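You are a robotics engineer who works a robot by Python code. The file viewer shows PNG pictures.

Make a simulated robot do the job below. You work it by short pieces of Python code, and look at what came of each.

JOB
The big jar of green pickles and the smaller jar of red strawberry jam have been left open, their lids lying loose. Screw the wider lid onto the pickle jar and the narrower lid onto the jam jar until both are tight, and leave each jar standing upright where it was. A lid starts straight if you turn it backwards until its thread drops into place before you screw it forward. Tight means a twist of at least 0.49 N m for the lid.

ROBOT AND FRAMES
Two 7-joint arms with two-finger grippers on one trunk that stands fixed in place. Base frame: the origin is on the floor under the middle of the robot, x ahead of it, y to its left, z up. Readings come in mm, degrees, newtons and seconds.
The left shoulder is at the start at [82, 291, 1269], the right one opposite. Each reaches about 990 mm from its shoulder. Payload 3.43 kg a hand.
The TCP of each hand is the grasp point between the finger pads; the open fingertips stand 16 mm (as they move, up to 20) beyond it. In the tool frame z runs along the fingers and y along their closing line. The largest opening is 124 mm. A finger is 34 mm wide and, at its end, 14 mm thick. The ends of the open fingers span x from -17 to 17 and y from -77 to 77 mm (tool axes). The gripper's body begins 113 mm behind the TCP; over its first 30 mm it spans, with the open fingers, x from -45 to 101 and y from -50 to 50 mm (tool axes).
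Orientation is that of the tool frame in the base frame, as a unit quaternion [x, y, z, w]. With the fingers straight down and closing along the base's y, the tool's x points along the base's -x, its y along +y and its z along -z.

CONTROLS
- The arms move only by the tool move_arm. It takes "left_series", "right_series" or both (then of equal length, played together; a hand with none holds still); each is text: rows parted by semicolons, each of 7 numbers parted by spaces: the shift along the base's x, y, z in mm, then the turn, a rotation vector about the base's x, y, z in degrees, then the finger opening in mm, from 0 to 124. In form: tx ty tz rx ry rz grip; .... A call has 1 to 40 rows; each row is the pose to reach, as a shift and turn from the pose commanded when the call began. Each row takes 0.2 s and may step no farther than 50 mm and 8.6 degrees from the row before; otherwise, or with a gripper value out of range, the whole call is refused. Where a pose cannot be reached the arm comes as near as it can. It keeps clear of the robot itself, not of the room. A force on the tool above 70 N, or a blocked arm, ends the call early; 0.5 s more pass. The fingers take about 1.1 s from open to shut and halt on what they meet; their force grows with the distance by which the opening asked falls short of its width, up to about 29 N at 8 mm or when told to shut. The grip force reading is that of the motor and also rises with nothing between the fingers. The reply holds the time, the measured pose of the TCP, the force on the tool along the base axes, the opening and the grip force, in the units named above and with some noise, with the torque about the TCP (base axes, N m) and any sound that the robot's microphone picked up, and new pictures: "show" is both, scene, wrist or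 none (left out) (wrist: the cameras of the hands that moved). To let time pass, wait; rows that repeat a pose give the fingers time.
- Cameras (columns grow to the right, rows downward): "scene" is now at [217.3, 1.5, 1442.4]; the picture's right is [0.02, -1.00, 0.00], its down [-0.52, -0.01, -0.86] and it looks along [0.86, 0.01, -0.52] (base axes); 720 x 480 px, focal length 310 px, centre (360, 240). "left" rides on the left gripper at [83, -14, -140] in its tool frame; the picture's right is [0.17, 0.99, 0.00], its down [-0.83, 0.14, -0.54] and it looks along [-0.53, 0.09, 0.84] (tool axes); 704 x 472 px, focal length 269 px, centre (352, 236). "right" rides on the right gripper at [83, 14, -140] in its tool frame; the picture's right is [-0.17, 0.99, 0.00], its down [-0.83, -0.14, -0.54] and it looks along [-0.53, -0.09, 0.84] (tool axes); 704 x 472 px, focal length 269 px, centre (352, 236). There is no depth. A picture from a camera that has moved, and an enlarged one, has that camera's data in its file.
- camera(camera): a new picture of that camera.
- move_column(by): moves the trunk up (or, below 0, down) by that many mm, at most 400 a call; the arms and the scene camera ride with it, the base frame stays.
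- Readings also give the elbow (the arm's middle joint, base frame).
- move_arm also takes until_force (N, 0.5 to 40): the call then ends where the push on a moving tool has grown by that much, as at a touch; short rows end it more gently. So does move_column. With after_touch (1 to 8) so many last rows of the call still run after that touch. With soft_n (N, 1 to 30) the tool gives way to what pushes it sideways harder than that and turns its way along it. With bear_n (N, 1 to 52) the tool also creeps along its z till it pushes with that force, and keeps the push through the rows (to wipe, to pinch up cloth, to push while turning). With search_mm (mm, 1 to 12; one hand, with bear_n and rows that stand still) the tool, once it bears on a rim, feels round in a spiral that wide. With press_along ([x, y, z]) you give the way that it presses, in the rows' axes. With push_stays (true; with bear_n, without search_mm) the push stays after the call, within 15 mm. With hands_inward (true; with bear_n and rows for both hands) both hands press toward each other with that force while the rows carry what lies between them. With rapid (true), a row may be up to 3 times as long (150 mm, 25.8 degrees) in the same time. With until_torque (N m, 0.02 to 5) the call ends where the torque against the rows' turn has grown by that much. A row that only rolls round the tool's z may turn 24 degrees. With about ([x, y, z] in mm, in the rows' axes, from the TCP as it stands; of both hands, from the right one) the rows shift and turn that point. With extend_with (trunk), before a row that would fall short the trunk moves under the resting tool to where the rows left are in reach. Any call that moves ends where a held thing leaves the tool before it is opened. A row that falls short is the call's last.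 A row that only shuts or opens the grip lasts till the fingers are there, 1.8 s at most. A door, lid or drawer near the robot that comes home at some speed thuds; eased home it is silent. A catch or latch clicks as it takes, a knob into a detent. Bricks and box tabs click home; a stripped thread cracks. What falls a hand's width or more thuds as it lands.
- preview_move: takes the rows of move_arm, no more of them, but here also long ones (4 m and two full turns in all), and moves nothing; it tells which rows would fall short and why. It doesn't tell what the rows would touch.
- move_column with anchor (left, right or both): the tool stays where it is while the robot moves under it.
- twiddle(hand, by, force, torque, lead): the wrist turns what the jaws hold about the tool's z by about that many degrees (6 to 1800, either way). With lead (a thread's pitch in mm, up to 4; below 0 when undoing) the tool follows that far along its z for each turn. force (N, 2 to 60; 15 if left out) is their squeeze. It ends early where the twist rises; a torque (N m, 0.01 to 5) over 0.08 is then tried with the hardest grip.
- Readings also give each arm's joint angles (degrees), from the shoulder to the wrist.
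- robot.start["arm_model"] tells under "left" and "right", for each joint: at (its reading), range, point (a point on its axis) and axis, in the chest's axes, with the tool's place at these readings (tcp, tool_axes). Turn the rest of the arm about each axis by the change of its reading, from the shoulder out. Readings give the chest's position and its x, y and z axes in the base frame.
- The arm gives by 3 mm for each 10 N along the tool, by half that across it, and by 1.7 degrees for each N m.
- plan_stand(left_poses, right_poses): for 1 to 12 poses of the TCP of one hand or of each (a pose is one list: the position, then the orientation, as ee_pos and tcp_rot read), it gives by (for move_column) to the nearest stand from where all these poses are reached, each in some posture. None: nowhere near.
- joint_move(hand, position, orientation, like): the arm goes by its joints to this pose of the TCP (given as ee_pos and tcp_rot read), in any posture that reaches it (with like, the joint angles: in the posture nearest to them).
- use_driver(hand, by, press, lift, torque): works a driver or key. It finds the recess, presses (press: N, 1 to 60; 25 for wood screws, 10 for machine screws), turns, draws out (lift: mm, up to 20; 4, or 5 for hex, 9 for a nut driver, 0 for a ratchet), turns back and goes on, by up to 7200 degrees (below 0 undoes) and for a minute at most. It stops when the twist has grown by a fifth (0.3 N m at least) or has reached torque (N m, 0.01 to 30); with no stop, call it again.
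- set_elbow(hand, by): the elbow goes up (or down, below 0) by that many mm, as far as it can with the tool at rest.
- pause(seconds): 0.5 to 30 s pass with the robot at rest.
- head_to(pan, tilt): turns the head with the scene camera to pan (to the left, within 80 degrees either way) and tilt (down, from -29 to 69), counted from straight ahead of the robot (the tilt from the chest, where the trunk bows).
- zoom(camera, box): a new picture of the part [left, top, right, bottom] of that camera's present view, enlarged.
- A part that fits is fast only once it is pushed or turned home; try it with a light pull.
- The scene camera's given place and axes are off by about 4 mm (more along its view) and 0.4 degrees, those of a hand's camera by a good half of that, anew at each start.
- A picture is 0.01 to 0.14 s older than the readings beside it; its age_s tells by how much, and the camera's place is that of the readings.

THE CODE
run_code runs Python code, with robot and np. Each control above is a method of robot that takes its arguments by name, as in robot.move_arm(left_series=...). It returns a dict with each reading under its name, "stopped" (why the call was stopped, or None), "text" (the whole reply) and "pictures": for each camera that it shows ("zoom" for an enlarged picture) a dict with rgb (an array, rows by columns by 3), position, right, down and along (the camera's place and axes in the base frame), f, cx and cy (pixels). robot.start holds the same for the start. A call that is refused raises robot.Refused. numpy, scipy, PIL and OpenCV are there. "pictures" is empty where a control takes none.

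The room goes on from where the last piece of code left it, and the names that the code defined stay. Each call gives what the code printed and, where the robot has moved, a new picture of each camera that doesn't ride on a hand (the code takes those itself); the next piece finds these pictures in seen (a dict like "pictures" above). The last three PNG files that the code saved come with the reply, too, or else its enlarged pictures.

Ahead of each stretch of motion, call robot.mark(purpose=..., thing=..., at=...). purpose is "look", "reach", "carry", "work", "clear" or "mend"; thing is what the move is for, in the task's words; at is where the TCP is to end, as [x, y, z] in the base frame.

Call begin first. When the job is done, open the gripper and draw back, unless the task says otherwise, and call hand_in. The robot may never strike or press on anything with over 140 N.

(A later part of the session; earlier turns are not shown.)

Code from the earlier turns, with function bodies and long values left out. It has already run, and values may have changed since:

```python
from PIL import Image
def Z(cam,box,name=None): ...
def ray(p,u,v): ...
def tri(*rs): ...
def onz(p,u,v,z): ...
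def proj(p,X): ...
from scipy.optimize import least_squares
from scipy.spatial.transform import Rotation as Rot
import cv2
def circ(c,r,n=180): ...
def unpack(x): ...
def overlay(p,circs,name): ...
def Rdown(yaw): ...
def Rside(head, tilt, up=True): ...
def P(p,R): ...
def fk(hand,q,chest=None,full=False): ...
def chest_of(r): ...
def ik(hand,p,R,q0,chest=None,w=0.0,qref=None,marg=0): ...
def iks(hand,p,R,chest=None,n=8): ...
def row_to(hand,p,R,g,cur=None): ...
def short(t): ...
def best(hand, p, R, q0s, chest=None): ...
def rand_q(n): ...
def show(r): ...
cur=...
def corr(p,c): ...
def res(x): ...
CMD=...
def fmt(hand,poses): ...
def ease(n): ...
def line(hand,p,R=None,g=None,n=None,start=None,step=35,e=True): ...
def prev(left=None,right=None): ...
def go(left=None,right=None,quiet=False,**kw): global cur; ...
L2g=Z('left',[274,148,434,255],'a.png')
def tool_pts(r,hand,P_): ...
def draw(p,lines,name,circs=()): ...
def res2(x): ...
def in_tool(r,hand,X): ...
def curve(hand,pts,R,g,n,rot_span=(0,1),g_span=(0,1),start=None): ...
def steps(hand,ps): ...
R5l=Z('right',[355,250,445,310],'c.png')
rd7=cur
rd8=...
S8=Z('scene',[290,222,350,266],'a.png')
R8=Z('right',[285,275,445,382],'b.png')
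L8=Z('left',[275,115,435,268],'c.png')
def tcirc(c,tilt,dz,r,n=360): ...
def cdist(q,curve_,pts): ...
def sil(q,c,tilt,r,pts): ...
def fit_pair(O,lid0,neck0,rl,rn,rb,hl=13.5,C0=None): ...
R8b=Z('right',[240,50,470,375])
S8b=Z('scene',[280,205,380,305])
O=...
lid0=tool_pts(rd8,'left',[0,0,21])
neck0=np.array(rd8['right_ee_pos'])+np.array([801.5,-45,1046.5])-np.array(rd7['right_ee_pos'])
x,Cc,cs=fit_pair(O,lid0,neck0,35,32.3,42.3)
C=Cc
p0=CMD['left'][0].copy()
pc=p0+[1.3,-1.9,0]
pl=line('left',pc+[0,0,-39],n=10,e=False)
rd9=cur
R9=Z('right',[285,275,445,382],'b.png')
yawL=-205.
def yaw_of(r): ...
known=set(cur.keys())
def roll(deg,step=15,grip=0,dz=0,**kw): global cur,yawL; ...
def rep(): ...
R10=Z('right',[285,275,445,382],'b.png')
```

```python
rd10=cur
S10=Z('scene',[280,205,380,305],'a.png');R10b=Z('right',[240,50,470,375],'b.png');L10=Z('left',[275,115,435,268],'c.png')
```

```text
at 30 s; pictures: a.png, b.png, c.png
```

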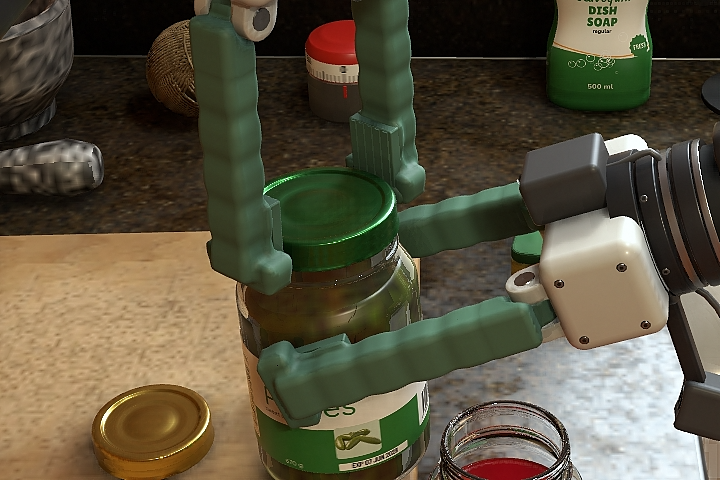

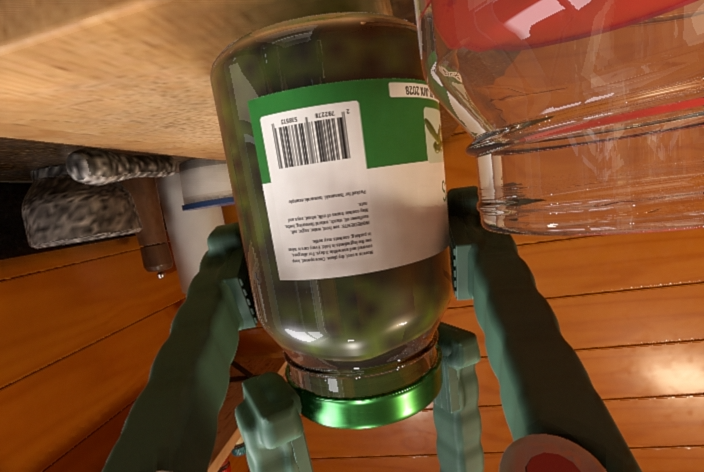

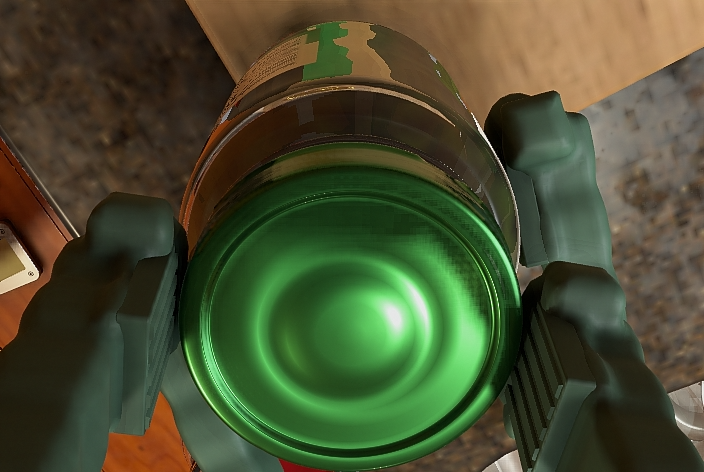

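```python
def brighten(p,name,g=0.55,up=1):
    im=(255*(p['rgb']/255.)**g).astype(np.uint8)
    if up>1: im=cv2.resize(im,None,fx=up,fy=up,interpolation=cv2.INTER_CUBIC)
    Image.fromarray(im).save(name);return im
a=brighten(R9,'t.png');b=brighten(R10,'t.png');c=brighten(R8,'t.png')
Image.fromarray(cv2.resize(np.vstack([a[:340],b[:340]]),None,fx=1.6,fy=1.6,interpolation=cv2.INTER_CUBIC)).save('a.png')
brighten(R8,'b.png',up=2)
S10=Z('scene',[295,232,349,268]);brighten(S10,'c.png')
```

```text
at 30 s; pictures: a.png, b.png, c.png
```

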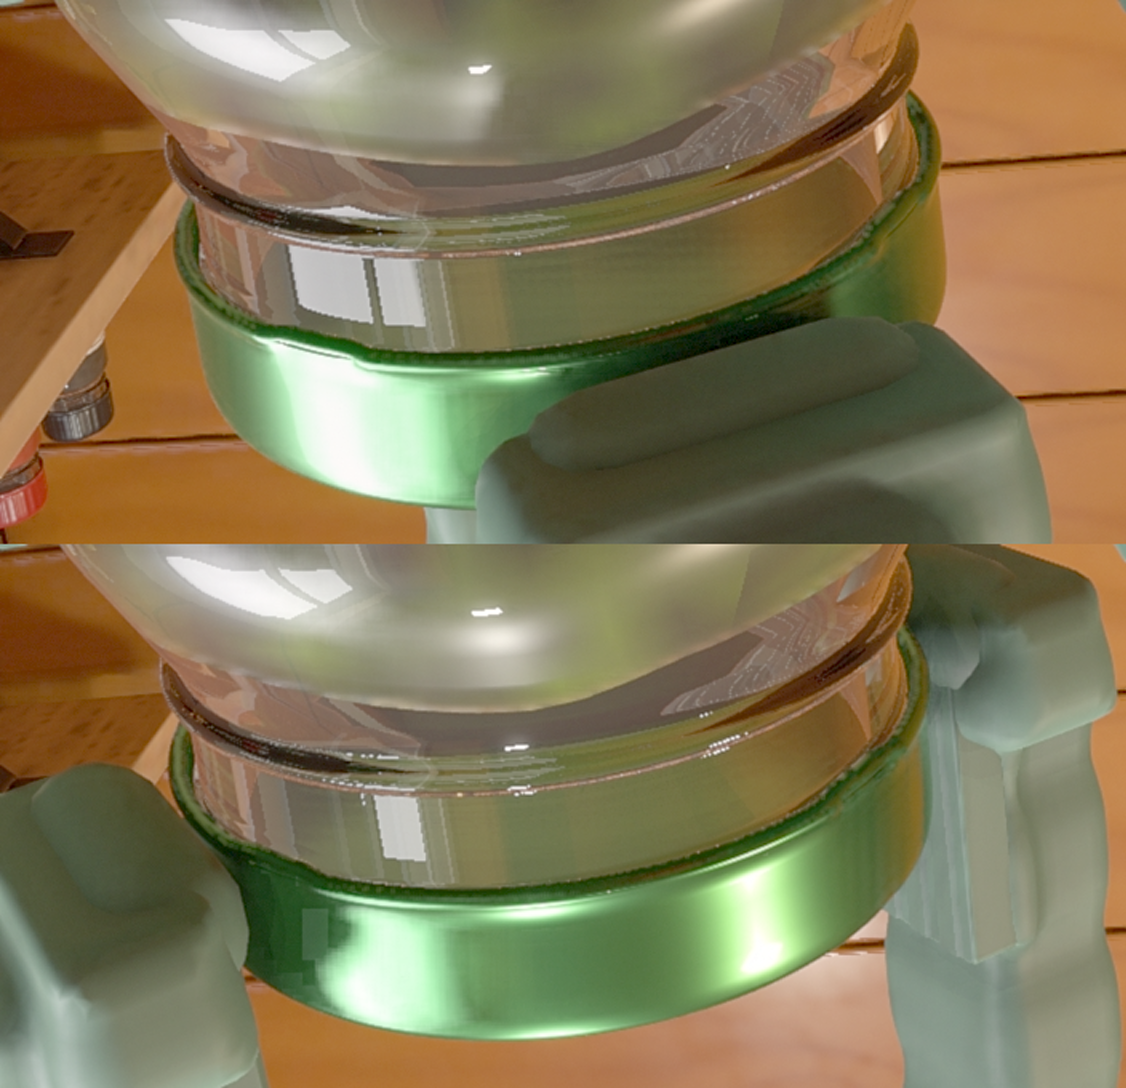

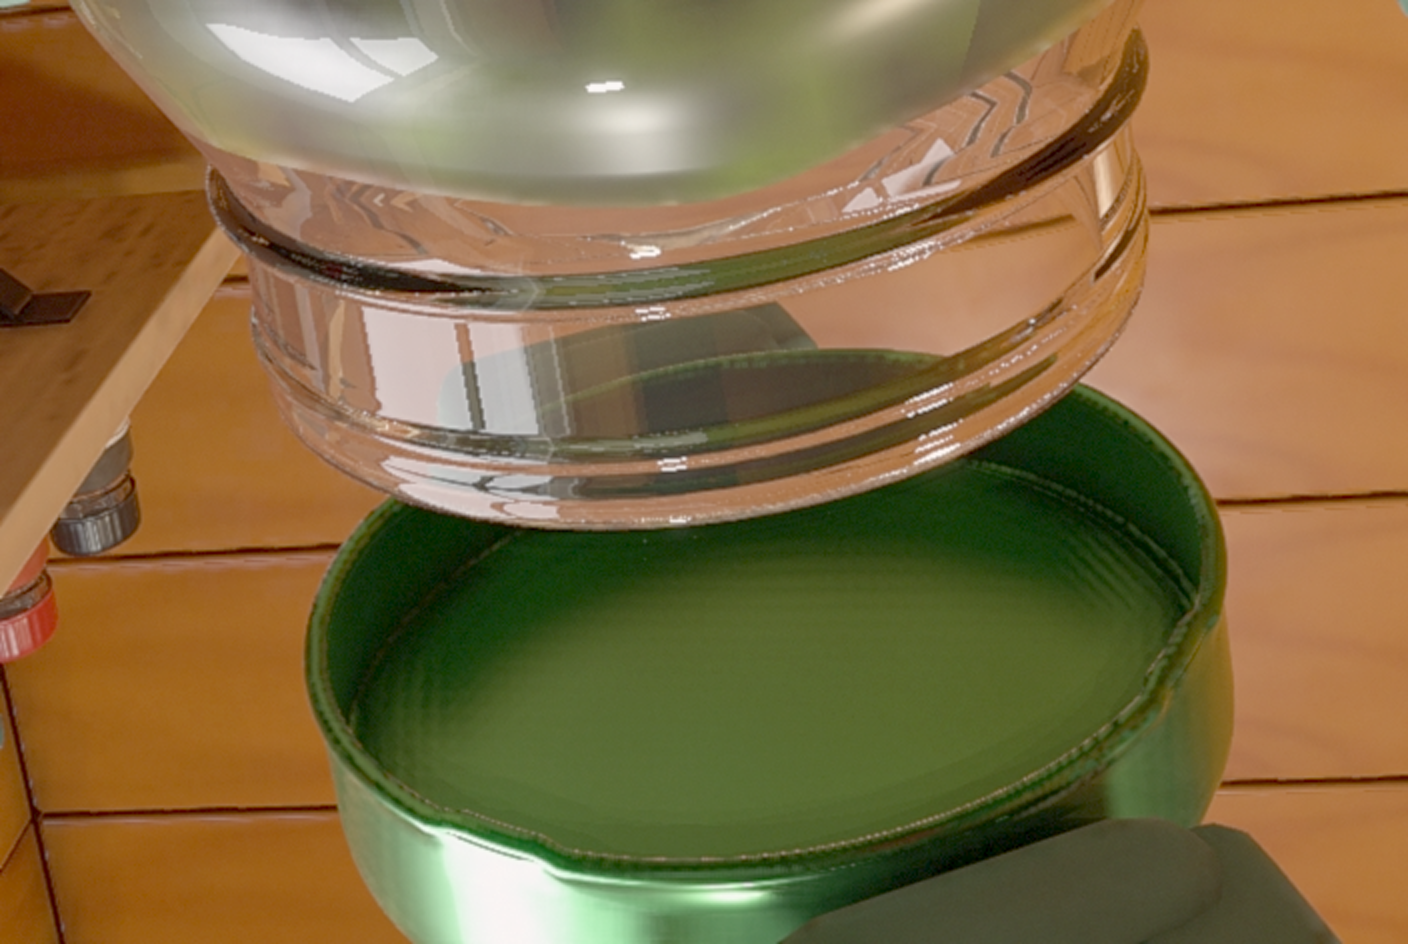

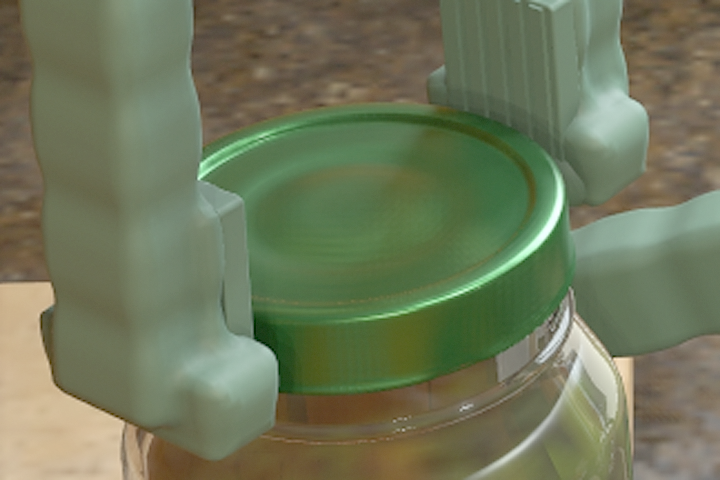

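```python
def ang_on(p,c,r,u,v):
    cu=tcirc(c,[0,0],0,r,721);uv=proj(p,cu);k=np.argmin(np.linalg.norm(uv-[u,v],axis=1));return k/2,round(float(np.linalg.norm(uv[k]-[u,v])),1)
q8=corr(R8,C['R'])
print('R8',[ang_on(q8,x[18:21],34,u/2,v/2) for u,v in[(440,815),(545,850),(1150,690),(1195,610)]])
nk=lambda r:x[23:26]+np.array(r['right_ee_pos'])-rd8['right_ee_pos']+[0,0,-7.5]
print('R9',[ang_on(corr(R9,C['R']),nk(rd9),34,u/1.6,v/1.6) for u,v in[(265,330),(360,350),(860,245),(895,200)]])
print('R10',[ang_on(corr(R10,C['R']),nk(rd10),34,u/1.6,(v-544)/1.6) for u,v in[(240,840),(320,878),(830,792),(880,750)]])
brighten(L2g,'a.png',up=2);brighten(R5l,'b.png',up=2);brighten(L10,'c.png',up=2)
```

```text
R8 [(np.float64(303.5), 2.7), (np.float64(288.5), 4.3), (np.float64(211.5), 6.8), (np.float64(194.5), 7.5)]
R9 [(np.float64(300.5), 4.0), (np.float64(285.0), 5.3), (np.float64(215.5), 11.7), (np.float64(204.5), 5.2)]
R10 [(np.float64(310.0), 8.7), (np.float64(293.0), 0.9), (np.float64(221.0), 2.4), (np.float64(208.5), 0.9)]
at 30 s; pictures: a.png, b.png, c.png
```

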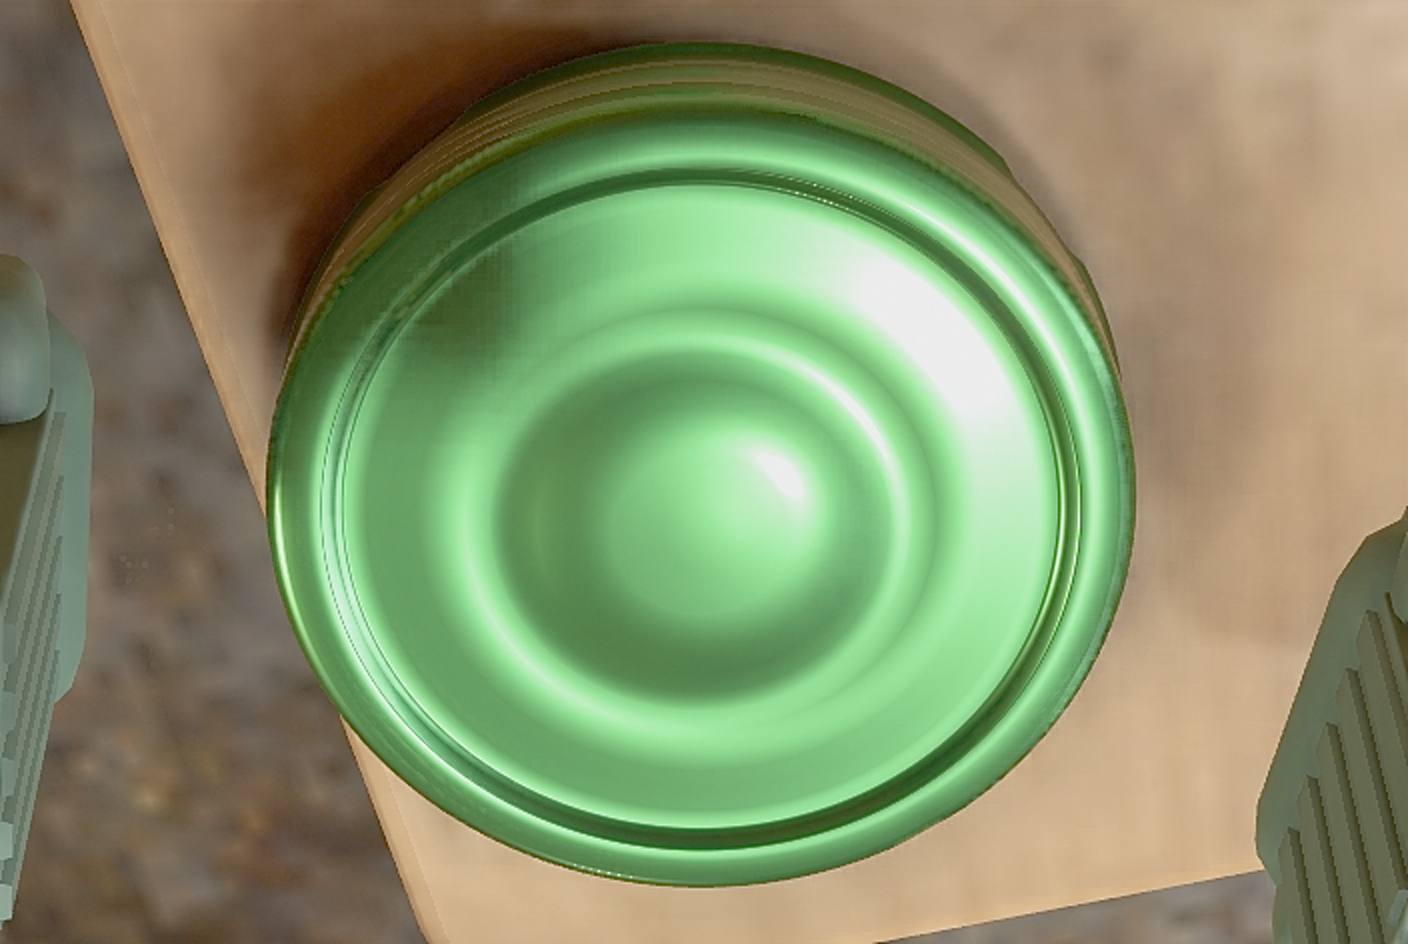

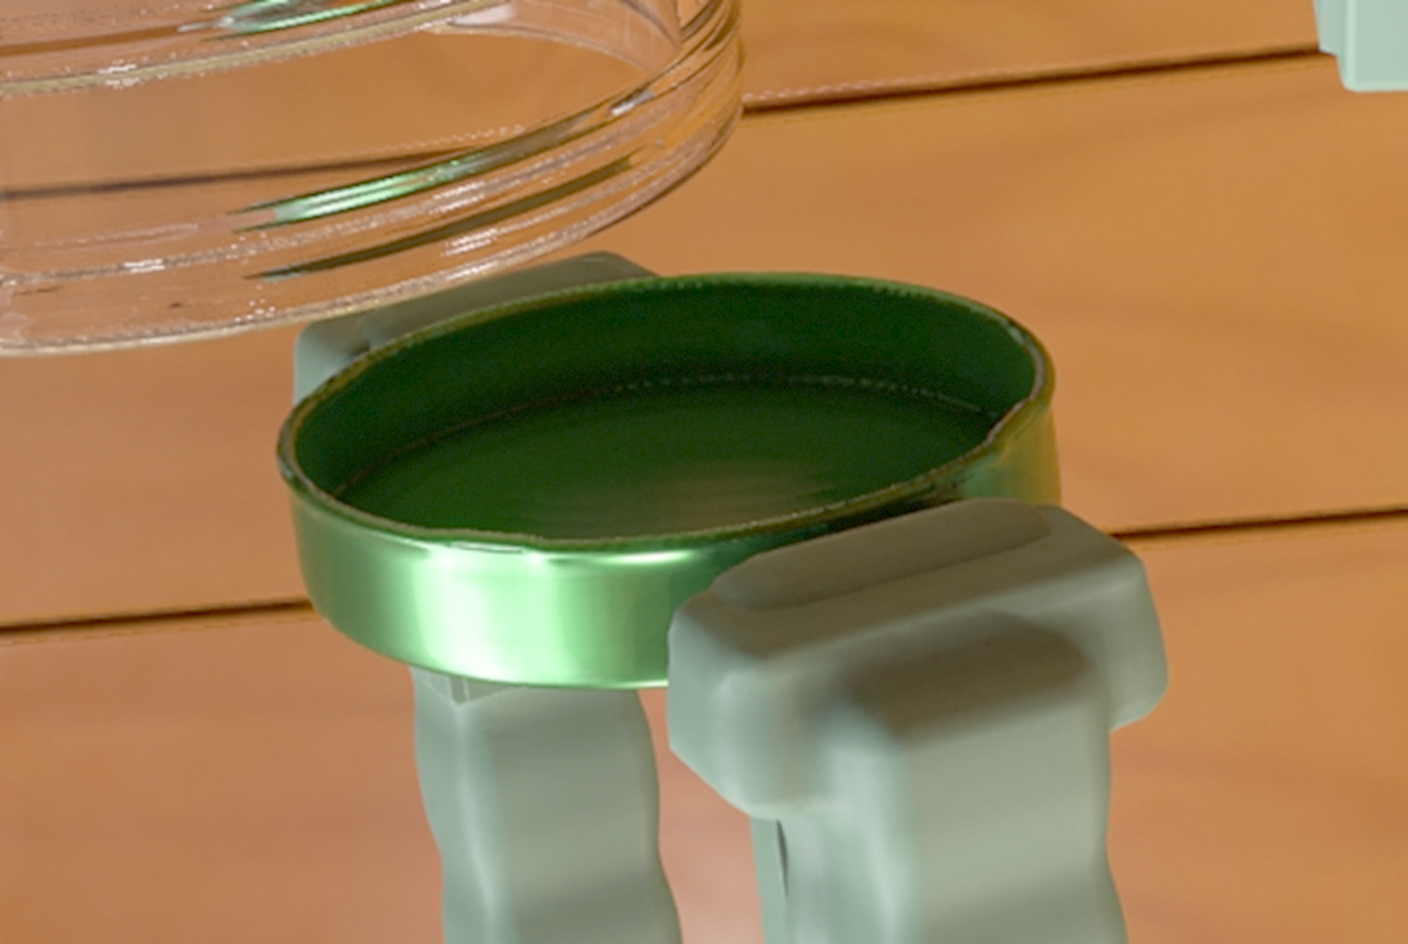

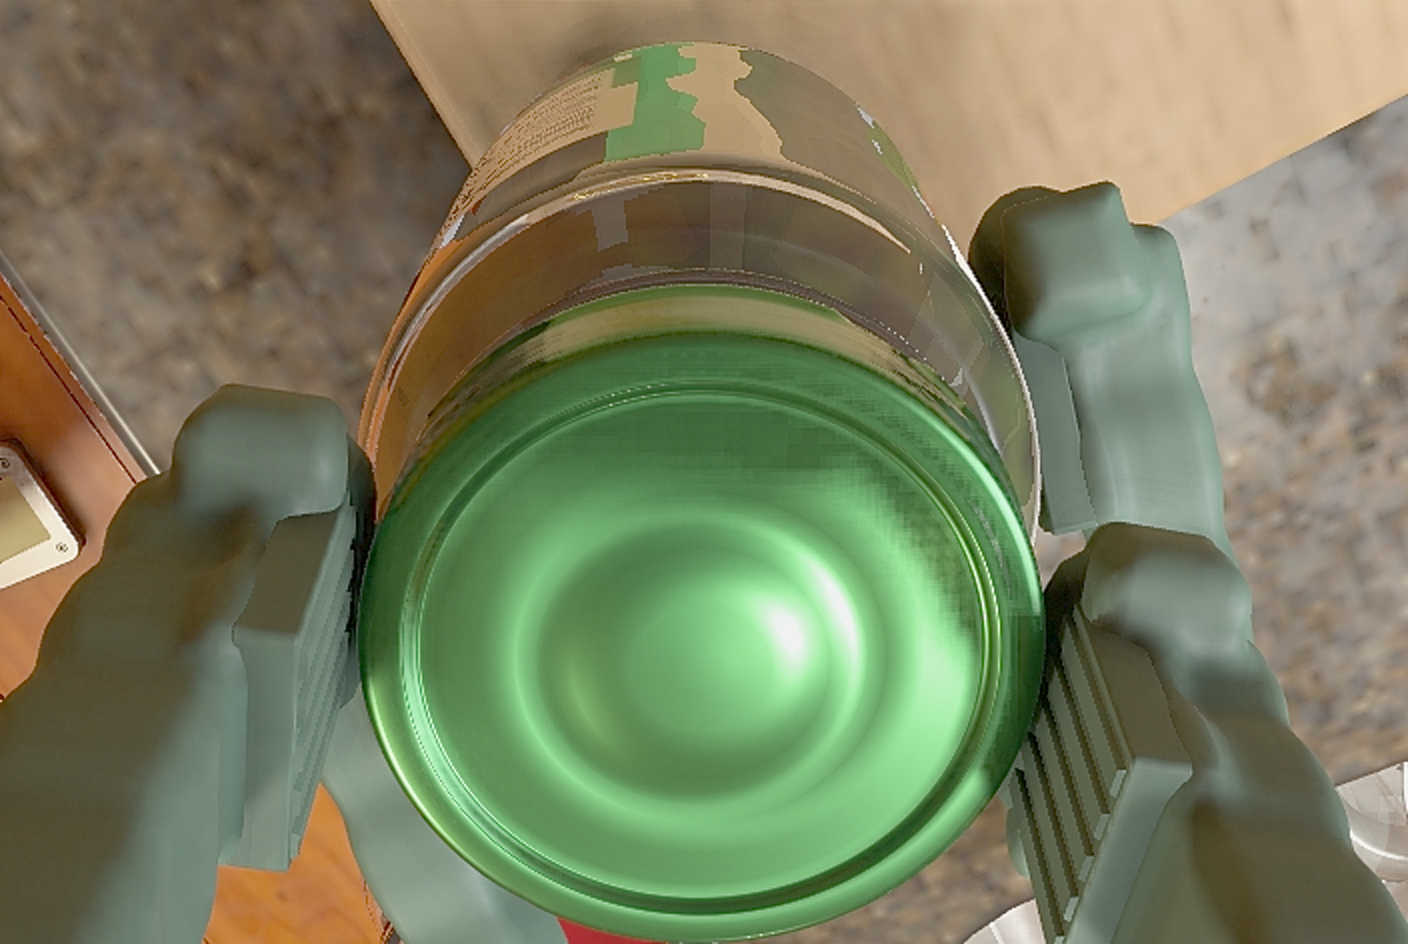

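```python
robot.mark(purpose='work',thing='wider lid',at=[float(v) for v in CMD['left'][0]])
roll(-20,step=7,bear_n=3)
R11=Z('right',[285,275,445,382]);brighten(R11,'a.png',up=2);R11b=Z('right',[240,50,470,375],'b.png')
```

```text
yaw -145 (meas -144.8) q7 -103 d [ 1.5  1.  62. ] FL [-1.0, 1.3, 2.0] TL [-0.33, -0.15, 0.09] FR [1.6, -2.2, -12.6] TR [0.46, 0.18, -0.09] w 70.3 None {}
at 31 s; pictures: scene, a.png, b.png
```

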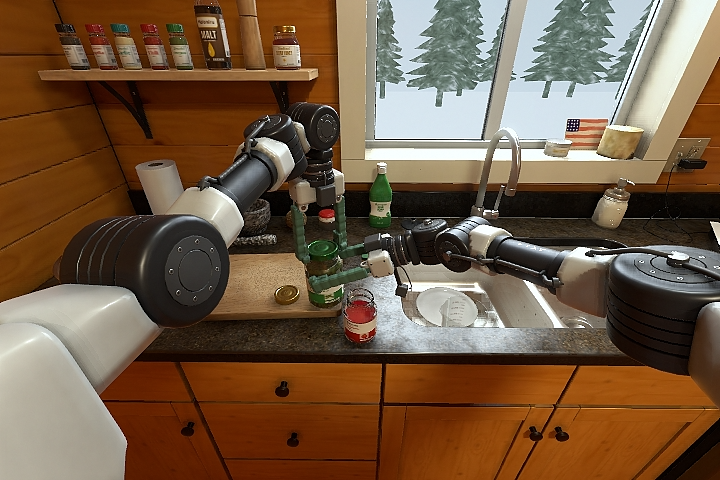

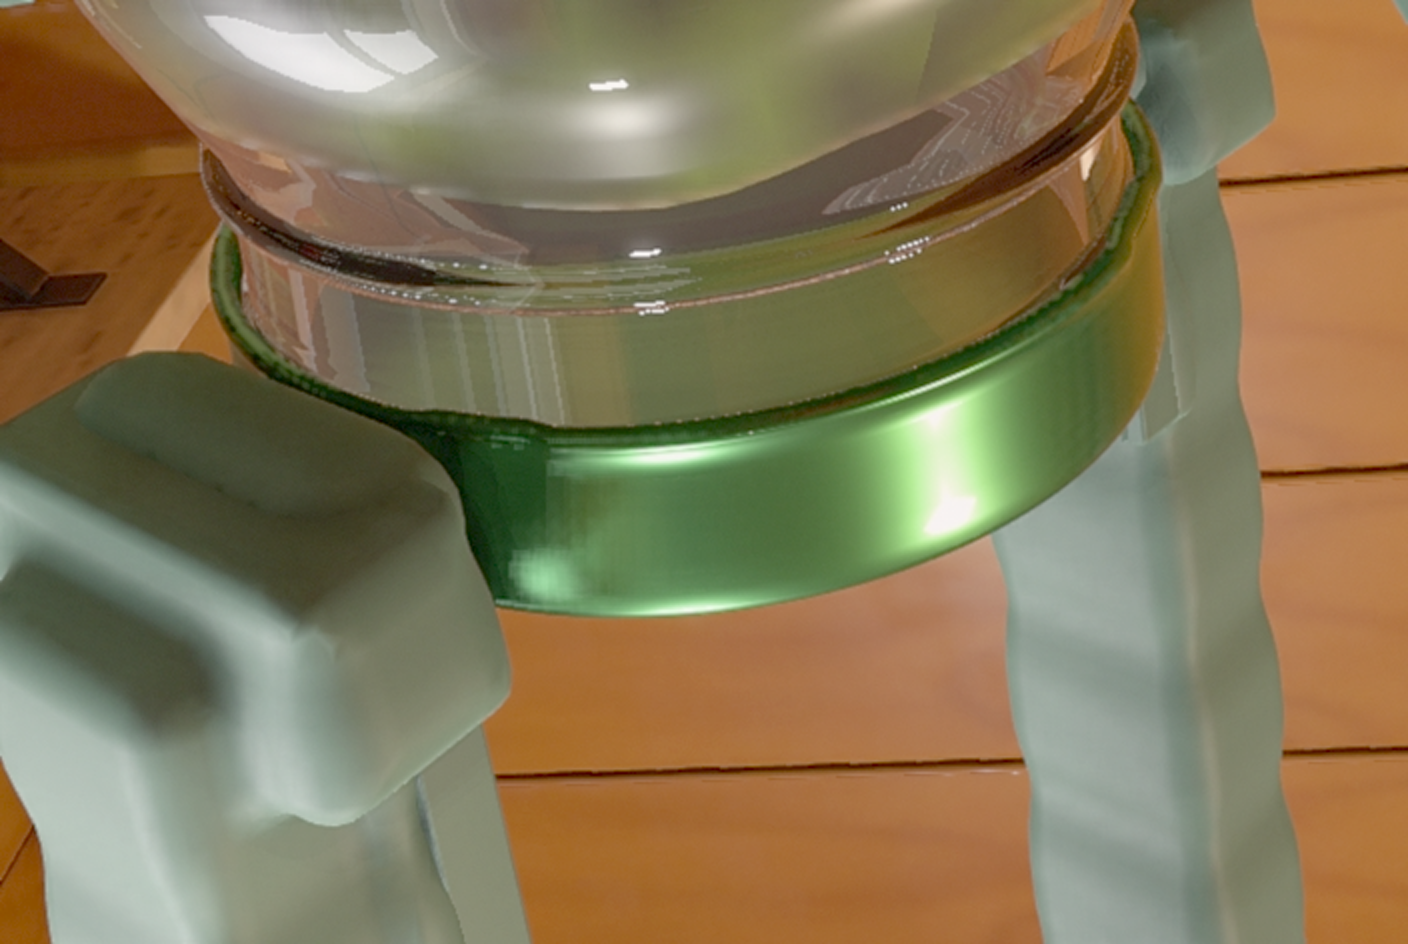

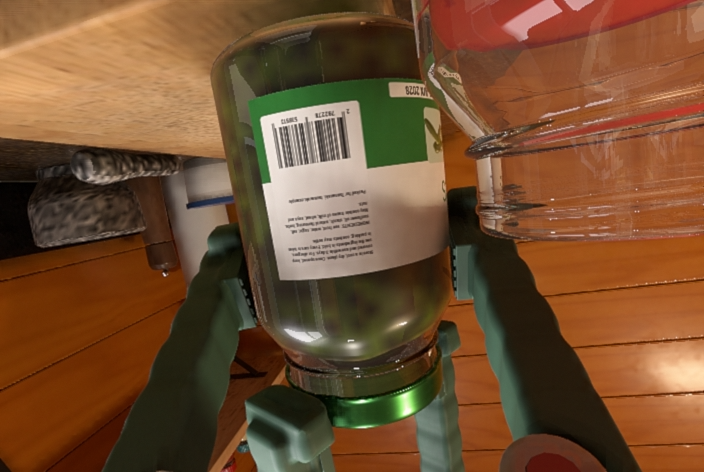

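```python
show(cur);show(rd10);rd11=cur
S11b=Z('scene',[280,205,380,305]);S11=Z('scene',[290,226,350,270]);L11=Z('left',[275,115,435,268])
def model(c,t,rb=42.2,rl=35,zs=(-35,-125),lid=(-7.5,5.5)):
    return [tcirc(c,t,z,rb) for z in zs]+[tcirc(c,t,z,rl) for z in lid]
c11=x[23:26]+np.array(cur['right_ee_pos'])-rd8['right_ee_pos']+[0,0,-1]
ms=model(c11,[0,0])
draw(corr(S11b,C['S']),ms,'a.png');draw(corr(R11b,C['R']),ms,'b.png');draw(corr(L11,C['L']),ms,'c.png')
```

```text
stopped None; time_s 30.6; 
left [782.2, 87.6, 1094.0] z [ 0.004 -0.005 -1.   ] x [0.817 0.576 0.   ] F [-1.0, 1.3, 2.0] T [-0.33, -0.15, 0.09] w 70.3 g 23.5 q [114.5, -14.5, 7.5, 20.6, -28.9, -107.8, -103.4]
right [780.7, 86.6, 1032.0] z [ 0.096  0.927 -0.364] x [-0.047 -0.361 -0.932] F [1.6, -2.2, -12.6] T [0.46, 0.18, -0.09] w 82.2 g 26.2 q [113.2, 8.8, -104.3, 45.7, -8.6, 44.3, 77.9]
{"left joints allow a turn about the tool's z of": [70.0, -60.0], 'trunk travel left (down, up)': [-427.0, 164.0], 'chest position': [64.9, 0.0, 1278.7]}
stopped None; time_s 29.6; 
left [781.7, 88.0, 1094.4] z [-0.004 -0.006 -1.   ] x [ 0.582  0.813 -0.007] F [-0.2, 2.5, 2.2] T [-0.06, -0.02, -0.38] w 70.3 g 23.6 q [112.4, -15.2, 5.6, 25.1, -21.4, -109.7, -90.9]
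right [780.9, 85.1, 1032.1] z [ 0.09   0.925 -0.37 ] x [-0.04  -0.368 -0.929] F [0.7, -2.2, -13.2] T [0.13, 0.08, 0.37] w 82.2 g 26.5 q [113.5, 8.4, -104.8, 45.0, -8.8, 45.3, 77.6]
{"left joints allow a turn about the tool's z of": [90.0, -40.0], 'trunk travel left (down, up)': [-427.0, 164.0], 'chest position': [64.8, -0.2, 1278.7]}
at 31 s; pictures: a.png, b.png, c.png
```

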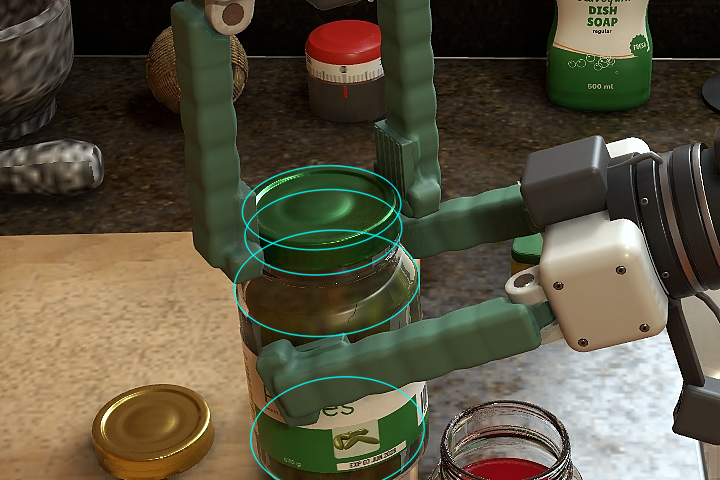

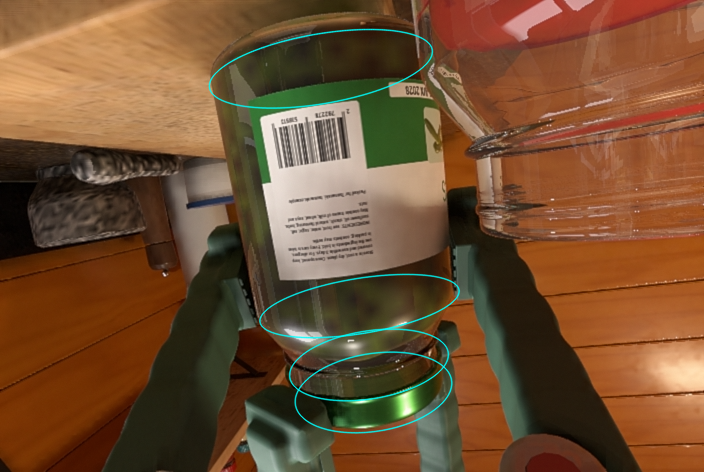

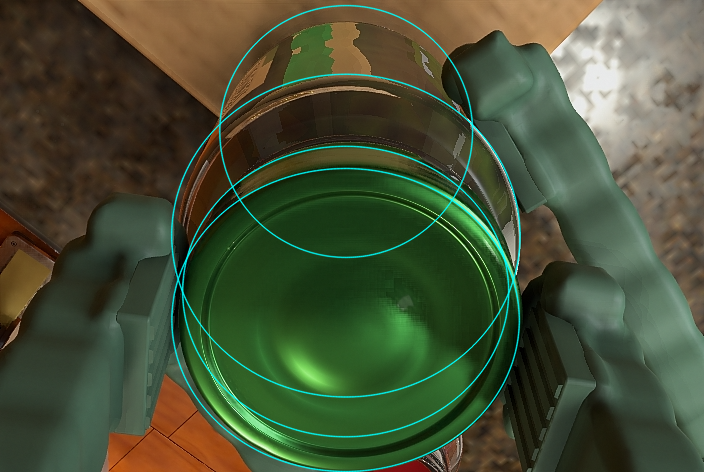

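```python
def fit_axis(O,c0,rl=35.,rb=42.2,h=14.):
    def f(x):
        r=[]
        for cid,p,n,pts in O:
            i='SLR'.index(cid);q=corr(p,C[cid]+np.r_[x[5+3*i:8+3*i],0,0,0])
            if n=='lt':r+=cdist(q,tcirc(x[:3],x[3:5],h-1.2,rl-.2),pts)
            if n=='lb':r+=cdist(q,tcirc(x[:3],x[3:5],0,rl),pts)
            if n=='body':r+=sil(q,x[:3],x[3:5],rb,pts)
        return np.r_[np.array(r)/.4,x[5:]/.7,(x[:3]-c0)/5]
    so=least_squares(f,np.r_[c0,0,0,np.zeros(9)],loss='soft_l1');x=so.x
    print('lid bottom centre',x[:3],'tilt',x[3:5],'sd',np.sqrt(np.diag(np.linalg.inv(so.jac.T@so.jac)))[:5],'rms',np.std(so.fun));return x[:3],x[3:5]
O=[('R',R11b,'body',[(212,90),(229,195),(250,290),(446,200),(451,285)]),
('R',R11,'lb',[(105,132),(320,222),(400,213),(500,176),(580,80)]),
('R',R11,'lt',[(320,308),(425,292),(525,245)]),
('L',L11,'lt',[(182,325),(520,320),(350,469),(230,422),(470,425)]),
('L',L11,'lb',[(350,143)]),
('L',L11,'body',[(192,178),(228,105),(503,185),(462,100)]),
('S',S11b,'body',[(237,310),(247,420),(429,420),(427,385)])]
c,t=fit_axis(O,c11+[0,0,-7.5])
ms=model(c,t,zs=(-28,-118),lid=(0,12.8))
draw(corr(S11b,C['S']),ms,'a.png');draw(corr(R11b,C['R']),ms,'b.png');draw(corr(L11,C['L']),ms,'c.png')
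print(in_tool(cur,'left',c))
```

```text
lid bottom centre [ 783.101   87.602 1076.162] tilt [-1.557  2.074] sd [0.964 0.776 0.926 0.297 0.273] rms 1.6424767091953132
[ 0.736  0.404 17.841]
at 31 s; pictures: a.png, b.png, c.png
```

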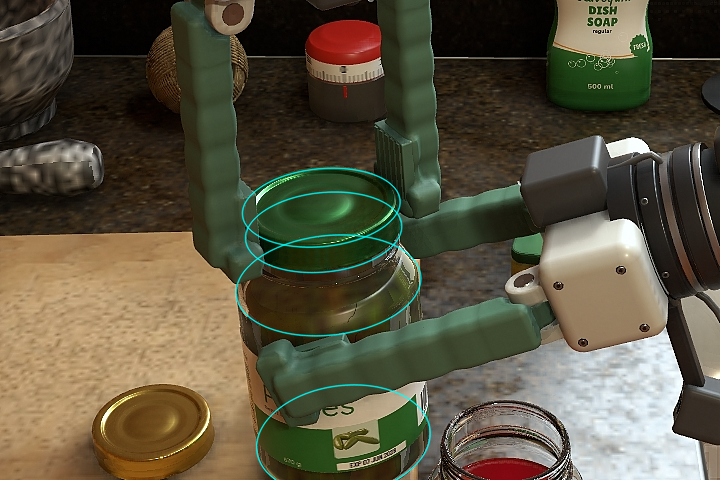

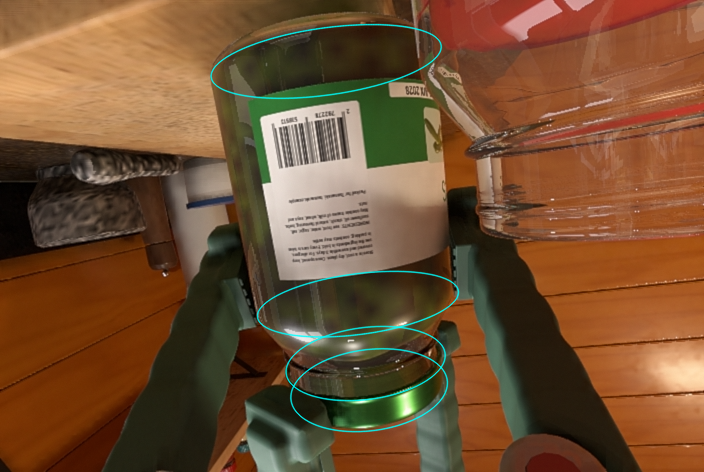

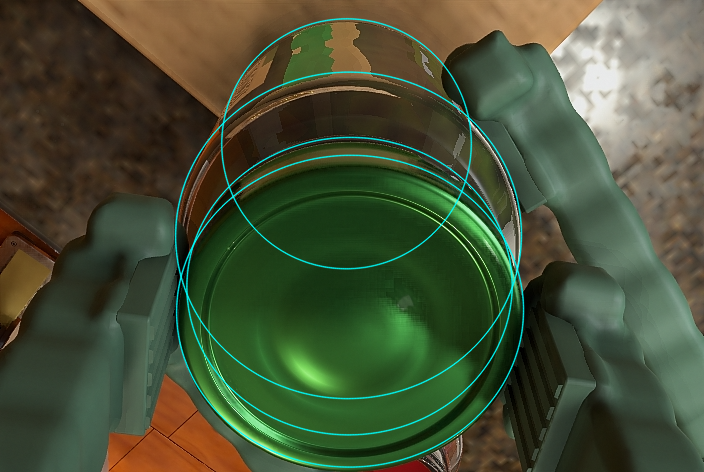

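```python
def pv(deg0,deg1,stp,g=84):
    a=np.arange(deg0,deg1+np.sign(stp),stp)
    t=robot.preview_move(left_series='; '.join('0 0 0 0 0 %d %d'%(v,g) for v in a))['text'];print(list(a),t)
pv(20,260,20);pv(-10,-100,-10)
print(CMD)
```

```text
[np.int64(20), np.int64(40), np.int64(60), np.int64(80), np.int64(100), np.int64(120), np.int64(140), np.int64(160), np.int64(180), np.int64(200), np.int64(220), np.int64(240), np.int64(260)] every row is in reach
[np.int64(-10), np.int64(-20), np.int64(-30), np.int64(-40), np.int64(-50), np.int64(-60), np.int64(-70), np.int64(-80), np.int64(-90), np.int64(-100)] left hand would fall short: row 8, 9, 10 (row 8: joint 7 at its end (1 is at the shoulder); short by 1.0 mm and 5.0 degrees; the last pose is in reach with the trunk moved by -50.0 mm; with extend_with the robot looks for a place from which the rows are in reach)
{'left': [array([ 781.3,   88.1, 1094. ]), Rotation.from_matrix(array([[ 0.819,  0.574,  0.   ],
                            [ 0.574, -0.819,  0.   ],
                            [ 0.   ,  0.   , -1.   ]])), 0], 'right': [array([ 779.5,   87. , 1036. ]), Rotation.from_matrix(array([[-0.039, -0.995,  0.097],
                            [-0.373,  0.105,  0.922],
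                            [-0.927, -0.   , -0.375]])), np.float64(0.0)]}
at 31 s; pictures: scene
```

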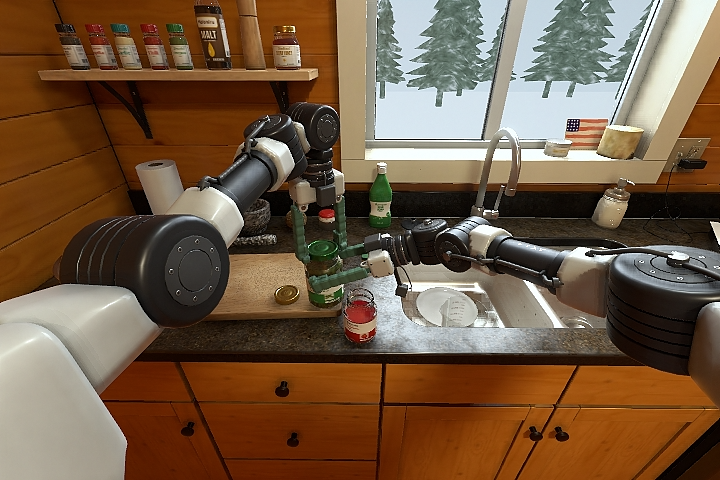

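```python
robot.mark(purpose='mend',thing='pickle jar',at=[float(v) for v in CMD['left'][0]])
pL=CMD['left'][0].copy();pR,RR,_=CMD['right']
dR=Rot.from_rotvec(np.radians([2.2,-1.8,0]))
pl=[(pL,Rdown(yawL),82)]+[(pL,Rdown(yawL+20*k),82) for k in range(1,6)]
pr=[(pR,RR,0)]+line('right',pR+[0.6,0.8,0],dR*RR,n=5)
go(left=pl,right=pr);yawL+=100;roll.q7=cur['left_joint angles'][6];rd12=cur
R12=Z('right',[285,275,445,382]);R12b=Z('right',[240,50,470,375]);S12b=Z('scene',[280,205,380,305]);L12=Z('left',[275,115,435,268])
ms=model(np.array([781.8,88,1076.]),[0,0],zs=(-28,-118),lid=(0,12.8))
draw(corr(S12b,C['S']),ms,'a.png');draw(corr(R12b,C['R']),ms,'b.png');draw(corr(L12,C['L']),ms,'c.png')
```

```text
stopped None; time_s 33.2; 
left [781.7, 86.7, 1093.9] z [-0.002  0.001 -1.   ] x [-0.708  0.706  0.002] F [0.6, -1.0, 0.5] T [-0.01, 0.01, -0.03] w 82.0 g 0.2 q [109.9, -16.0, -2.5, 30.3, 0.1, -111.2, -28.9]
right [779.4, 86.9, 1034.2] z [ 0.107  0.936 -0.336] x [-0.013 -0.337 -0.942] F [-0.3, 0.1, -9.7] T [-0.06, 0.0, 0.04] w 82.2 g 26.5 q [112.6, 9.3, -103.6, 46.7, -7.1, 43.6, 76.4]
{"left joints allow a turn about the tool's z of": [170.0, 0.0], "right joints allow a turn about the tool's z of": [150.0, -300.0], 'trunk travel left (down, up)': [-427.0, 164.0], 'chest position': [64.9, -0.1, 1278.3]}
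at 33 s; pictures: scene, a.png, b.png, c.png
```

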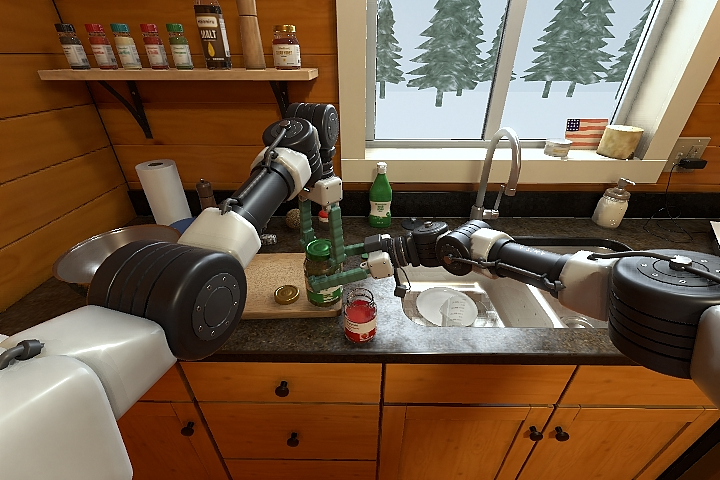

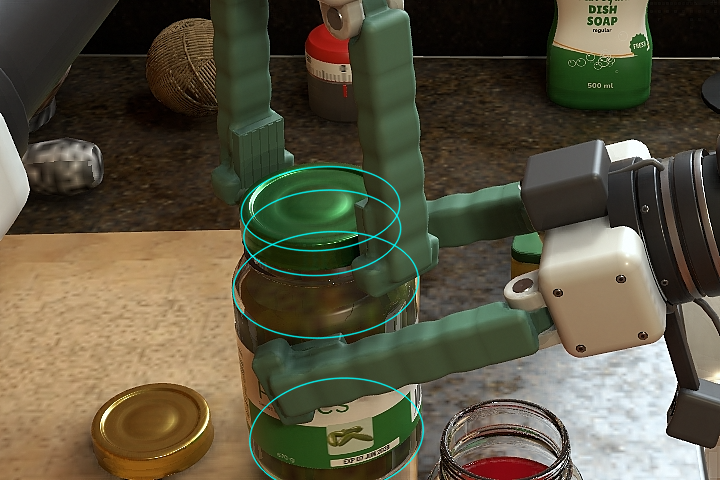

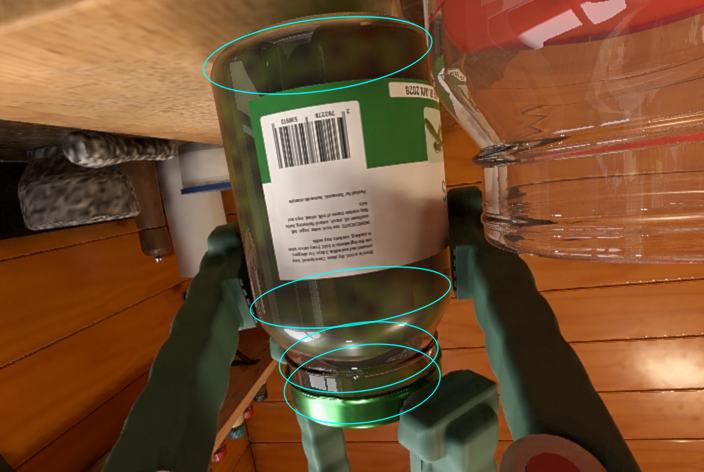

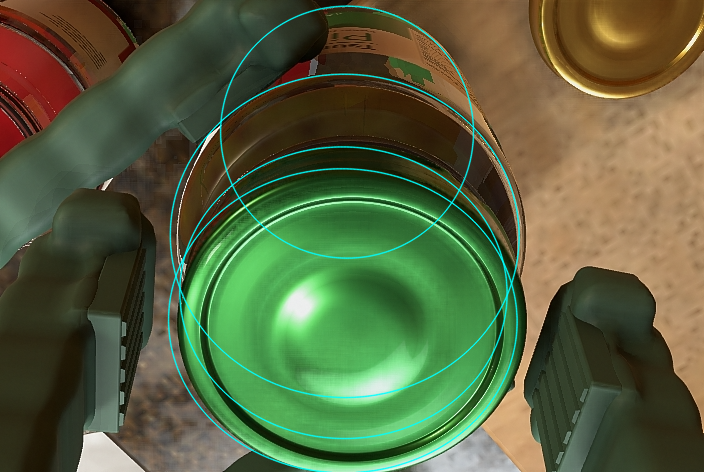

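```python
robot.mark(purpose='work',thing='wider lid',at=[float(v) for v in CMD['left'][0]])
cur=robot.move_arm(left_series='0 0 0 0 0 0 0');rep()
roll(-160,step=16,bear_n=2,until_torque=0.35)
R13=Z('right',[285,275,445,382]);brighten(R13,'a.png',up=2);R13b=Z('right',[240,50,470,375],'b.png')
```

```text
yaw -45 (meas -44.9) q7 -29 d [ 2.3  0.1 60. ] FL [0.6, 0.5, -0.3] TL [-0.04, -0.06, -0.01] FR [0.1, 0.6, -9.0] TR [0.01, 0.05, -0.03] w 71.0 None {'left_mean force': [0.05, -0.12, 0.12], 'right_mean force': [-0.35, 0.07, -9.91]}
yaw -205 (meas -205.3) q7 -158 d [-0.9  0.  57.3] FL [-3.0, 1.5, 0.2] TL [0.05, -0.05, 0.07] FR [2.4, -1.8, -11.4] TR [0.06, 0.17, -0.09] w 71.0 None {}
at 37 s; pictures: scene, a.png, b.png
```

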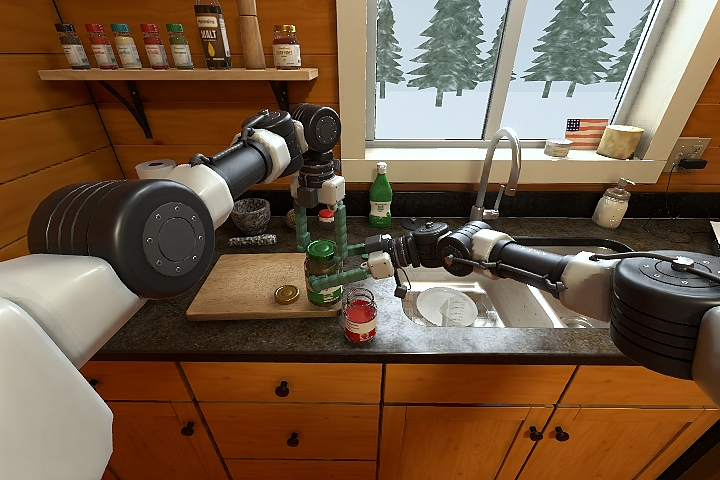

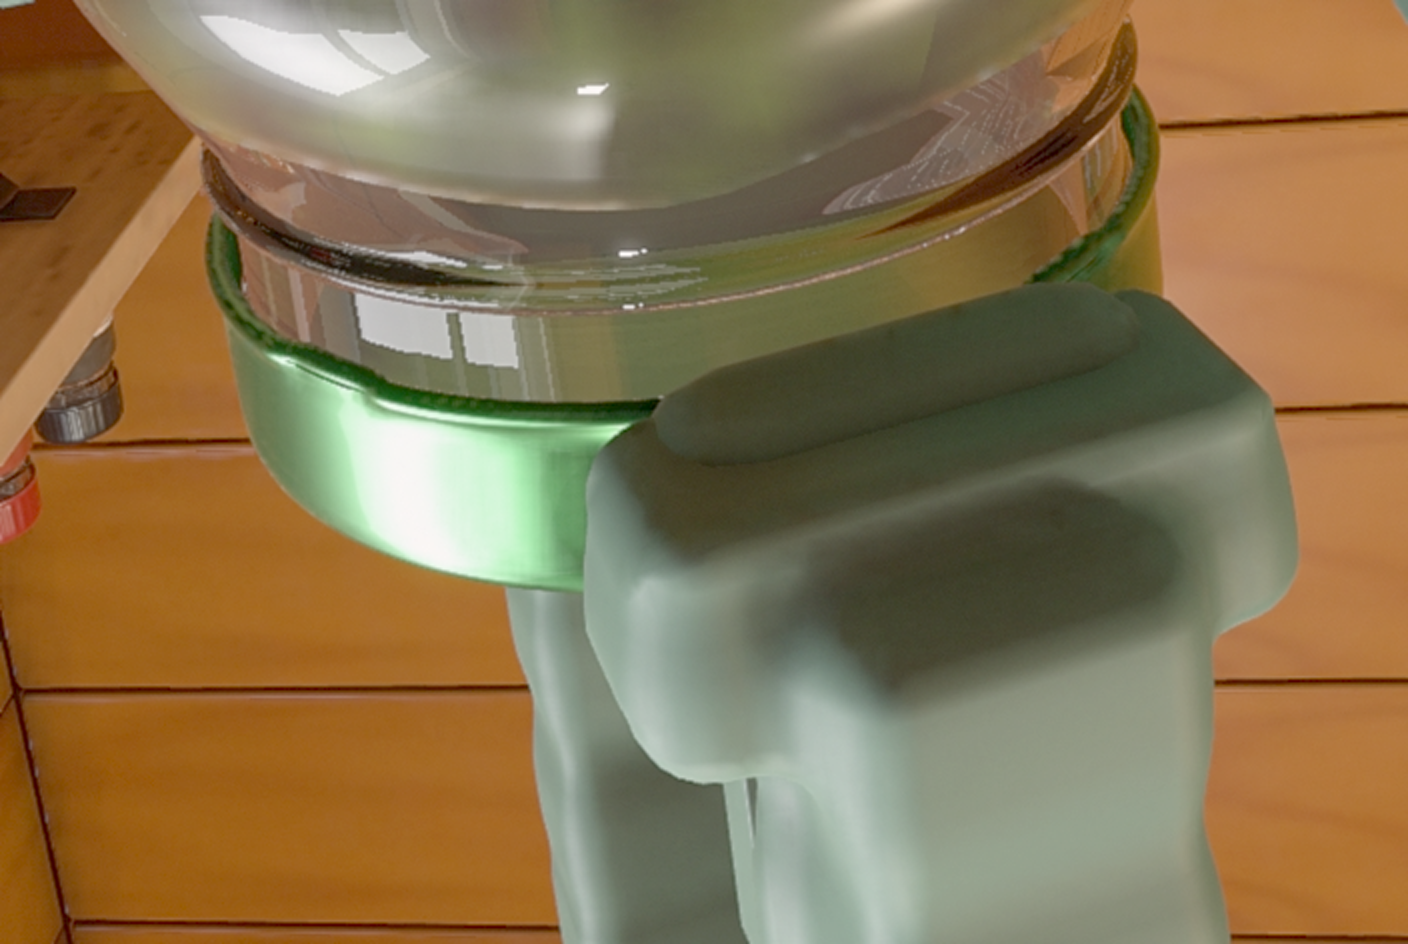

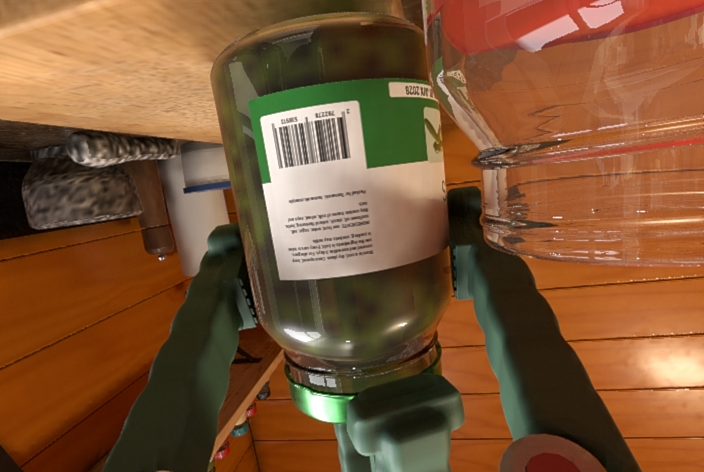

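```python
def regrip(back,opn,dz=0.,dxy=(0,0)):
    global cur,yawL
    n=int(np.ceil(back/23.))
    rows=['0 0 0 0 0 0 %g'%opn]+['0 0 0 0 0 %.2f %g'%(back*k/n,opn) for k in range(1,n+1)]
    if dz or any(dxy): rows+=['%.2f %.2f %.2f 0 0 %.2f %g'%(dxy[0],dxy[1],dz,back,opn)]
    rows+=['%.2f %.2f %.2f 0 0 %.2f 0'%(dxy[0],dxy[1],dz,back)]
    cur=robot.move_arm(left_series='; '.join(rows));yawL+=back;roll.q7=cur['left_joint angles'][6]
    CMD['left'][0]+=np.r_[dxy,dz];CMD['left'][1]=Rdown(yawL)
    rep()
regrip(160,81)
roll(-160,step=16,bear_n=2,until_torque=0.35)
R14=Z('right',[285,275,445,382]);brighten(R14,'a.png',up=2);R14b=Z('right',[240,50,470,375],'b.png')
```

```text
yaw -45 (meas -91.8) q7 -74 d [ 1.8  2.3 56.7] FL [-0.3, 0.0, -0.5] TL [-0.01, 0.02, -0.01] FR [-1.4, 0.0, -9.9] TR [-0.03, -0.03, -0.04] w 81.0 stopped in row 8 (left hand): the arm was blocked (arm near the robot's body); the commanded pose is now the measured one {'stops so far': 1, 'stopped in row 8 (left hand)': "the arm was blocked (arm near the robot's body); the commanded pose is now the measured one"}
yaw -180 (meas -179.8) q7 -134 d [ 1.2  2.7 54.1] FL [-2.6, 1.2, 1.2] TL [0.05, -0.02, -0.77] FR [2.4, -0.7, -11.0] TR [-0.01, 0.14, 0.74] w 70.1 stopped in row 7 (left hand): the torque grew by the amount asked; the commanded pose is now the measured one {'stops so far': 1, 'stopped in row 7 (left hand)': 'the torque grew by the amount asked; the commanded pose is now the measured one'}
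at 41 s; pictures: scene, a.png, b.png
```

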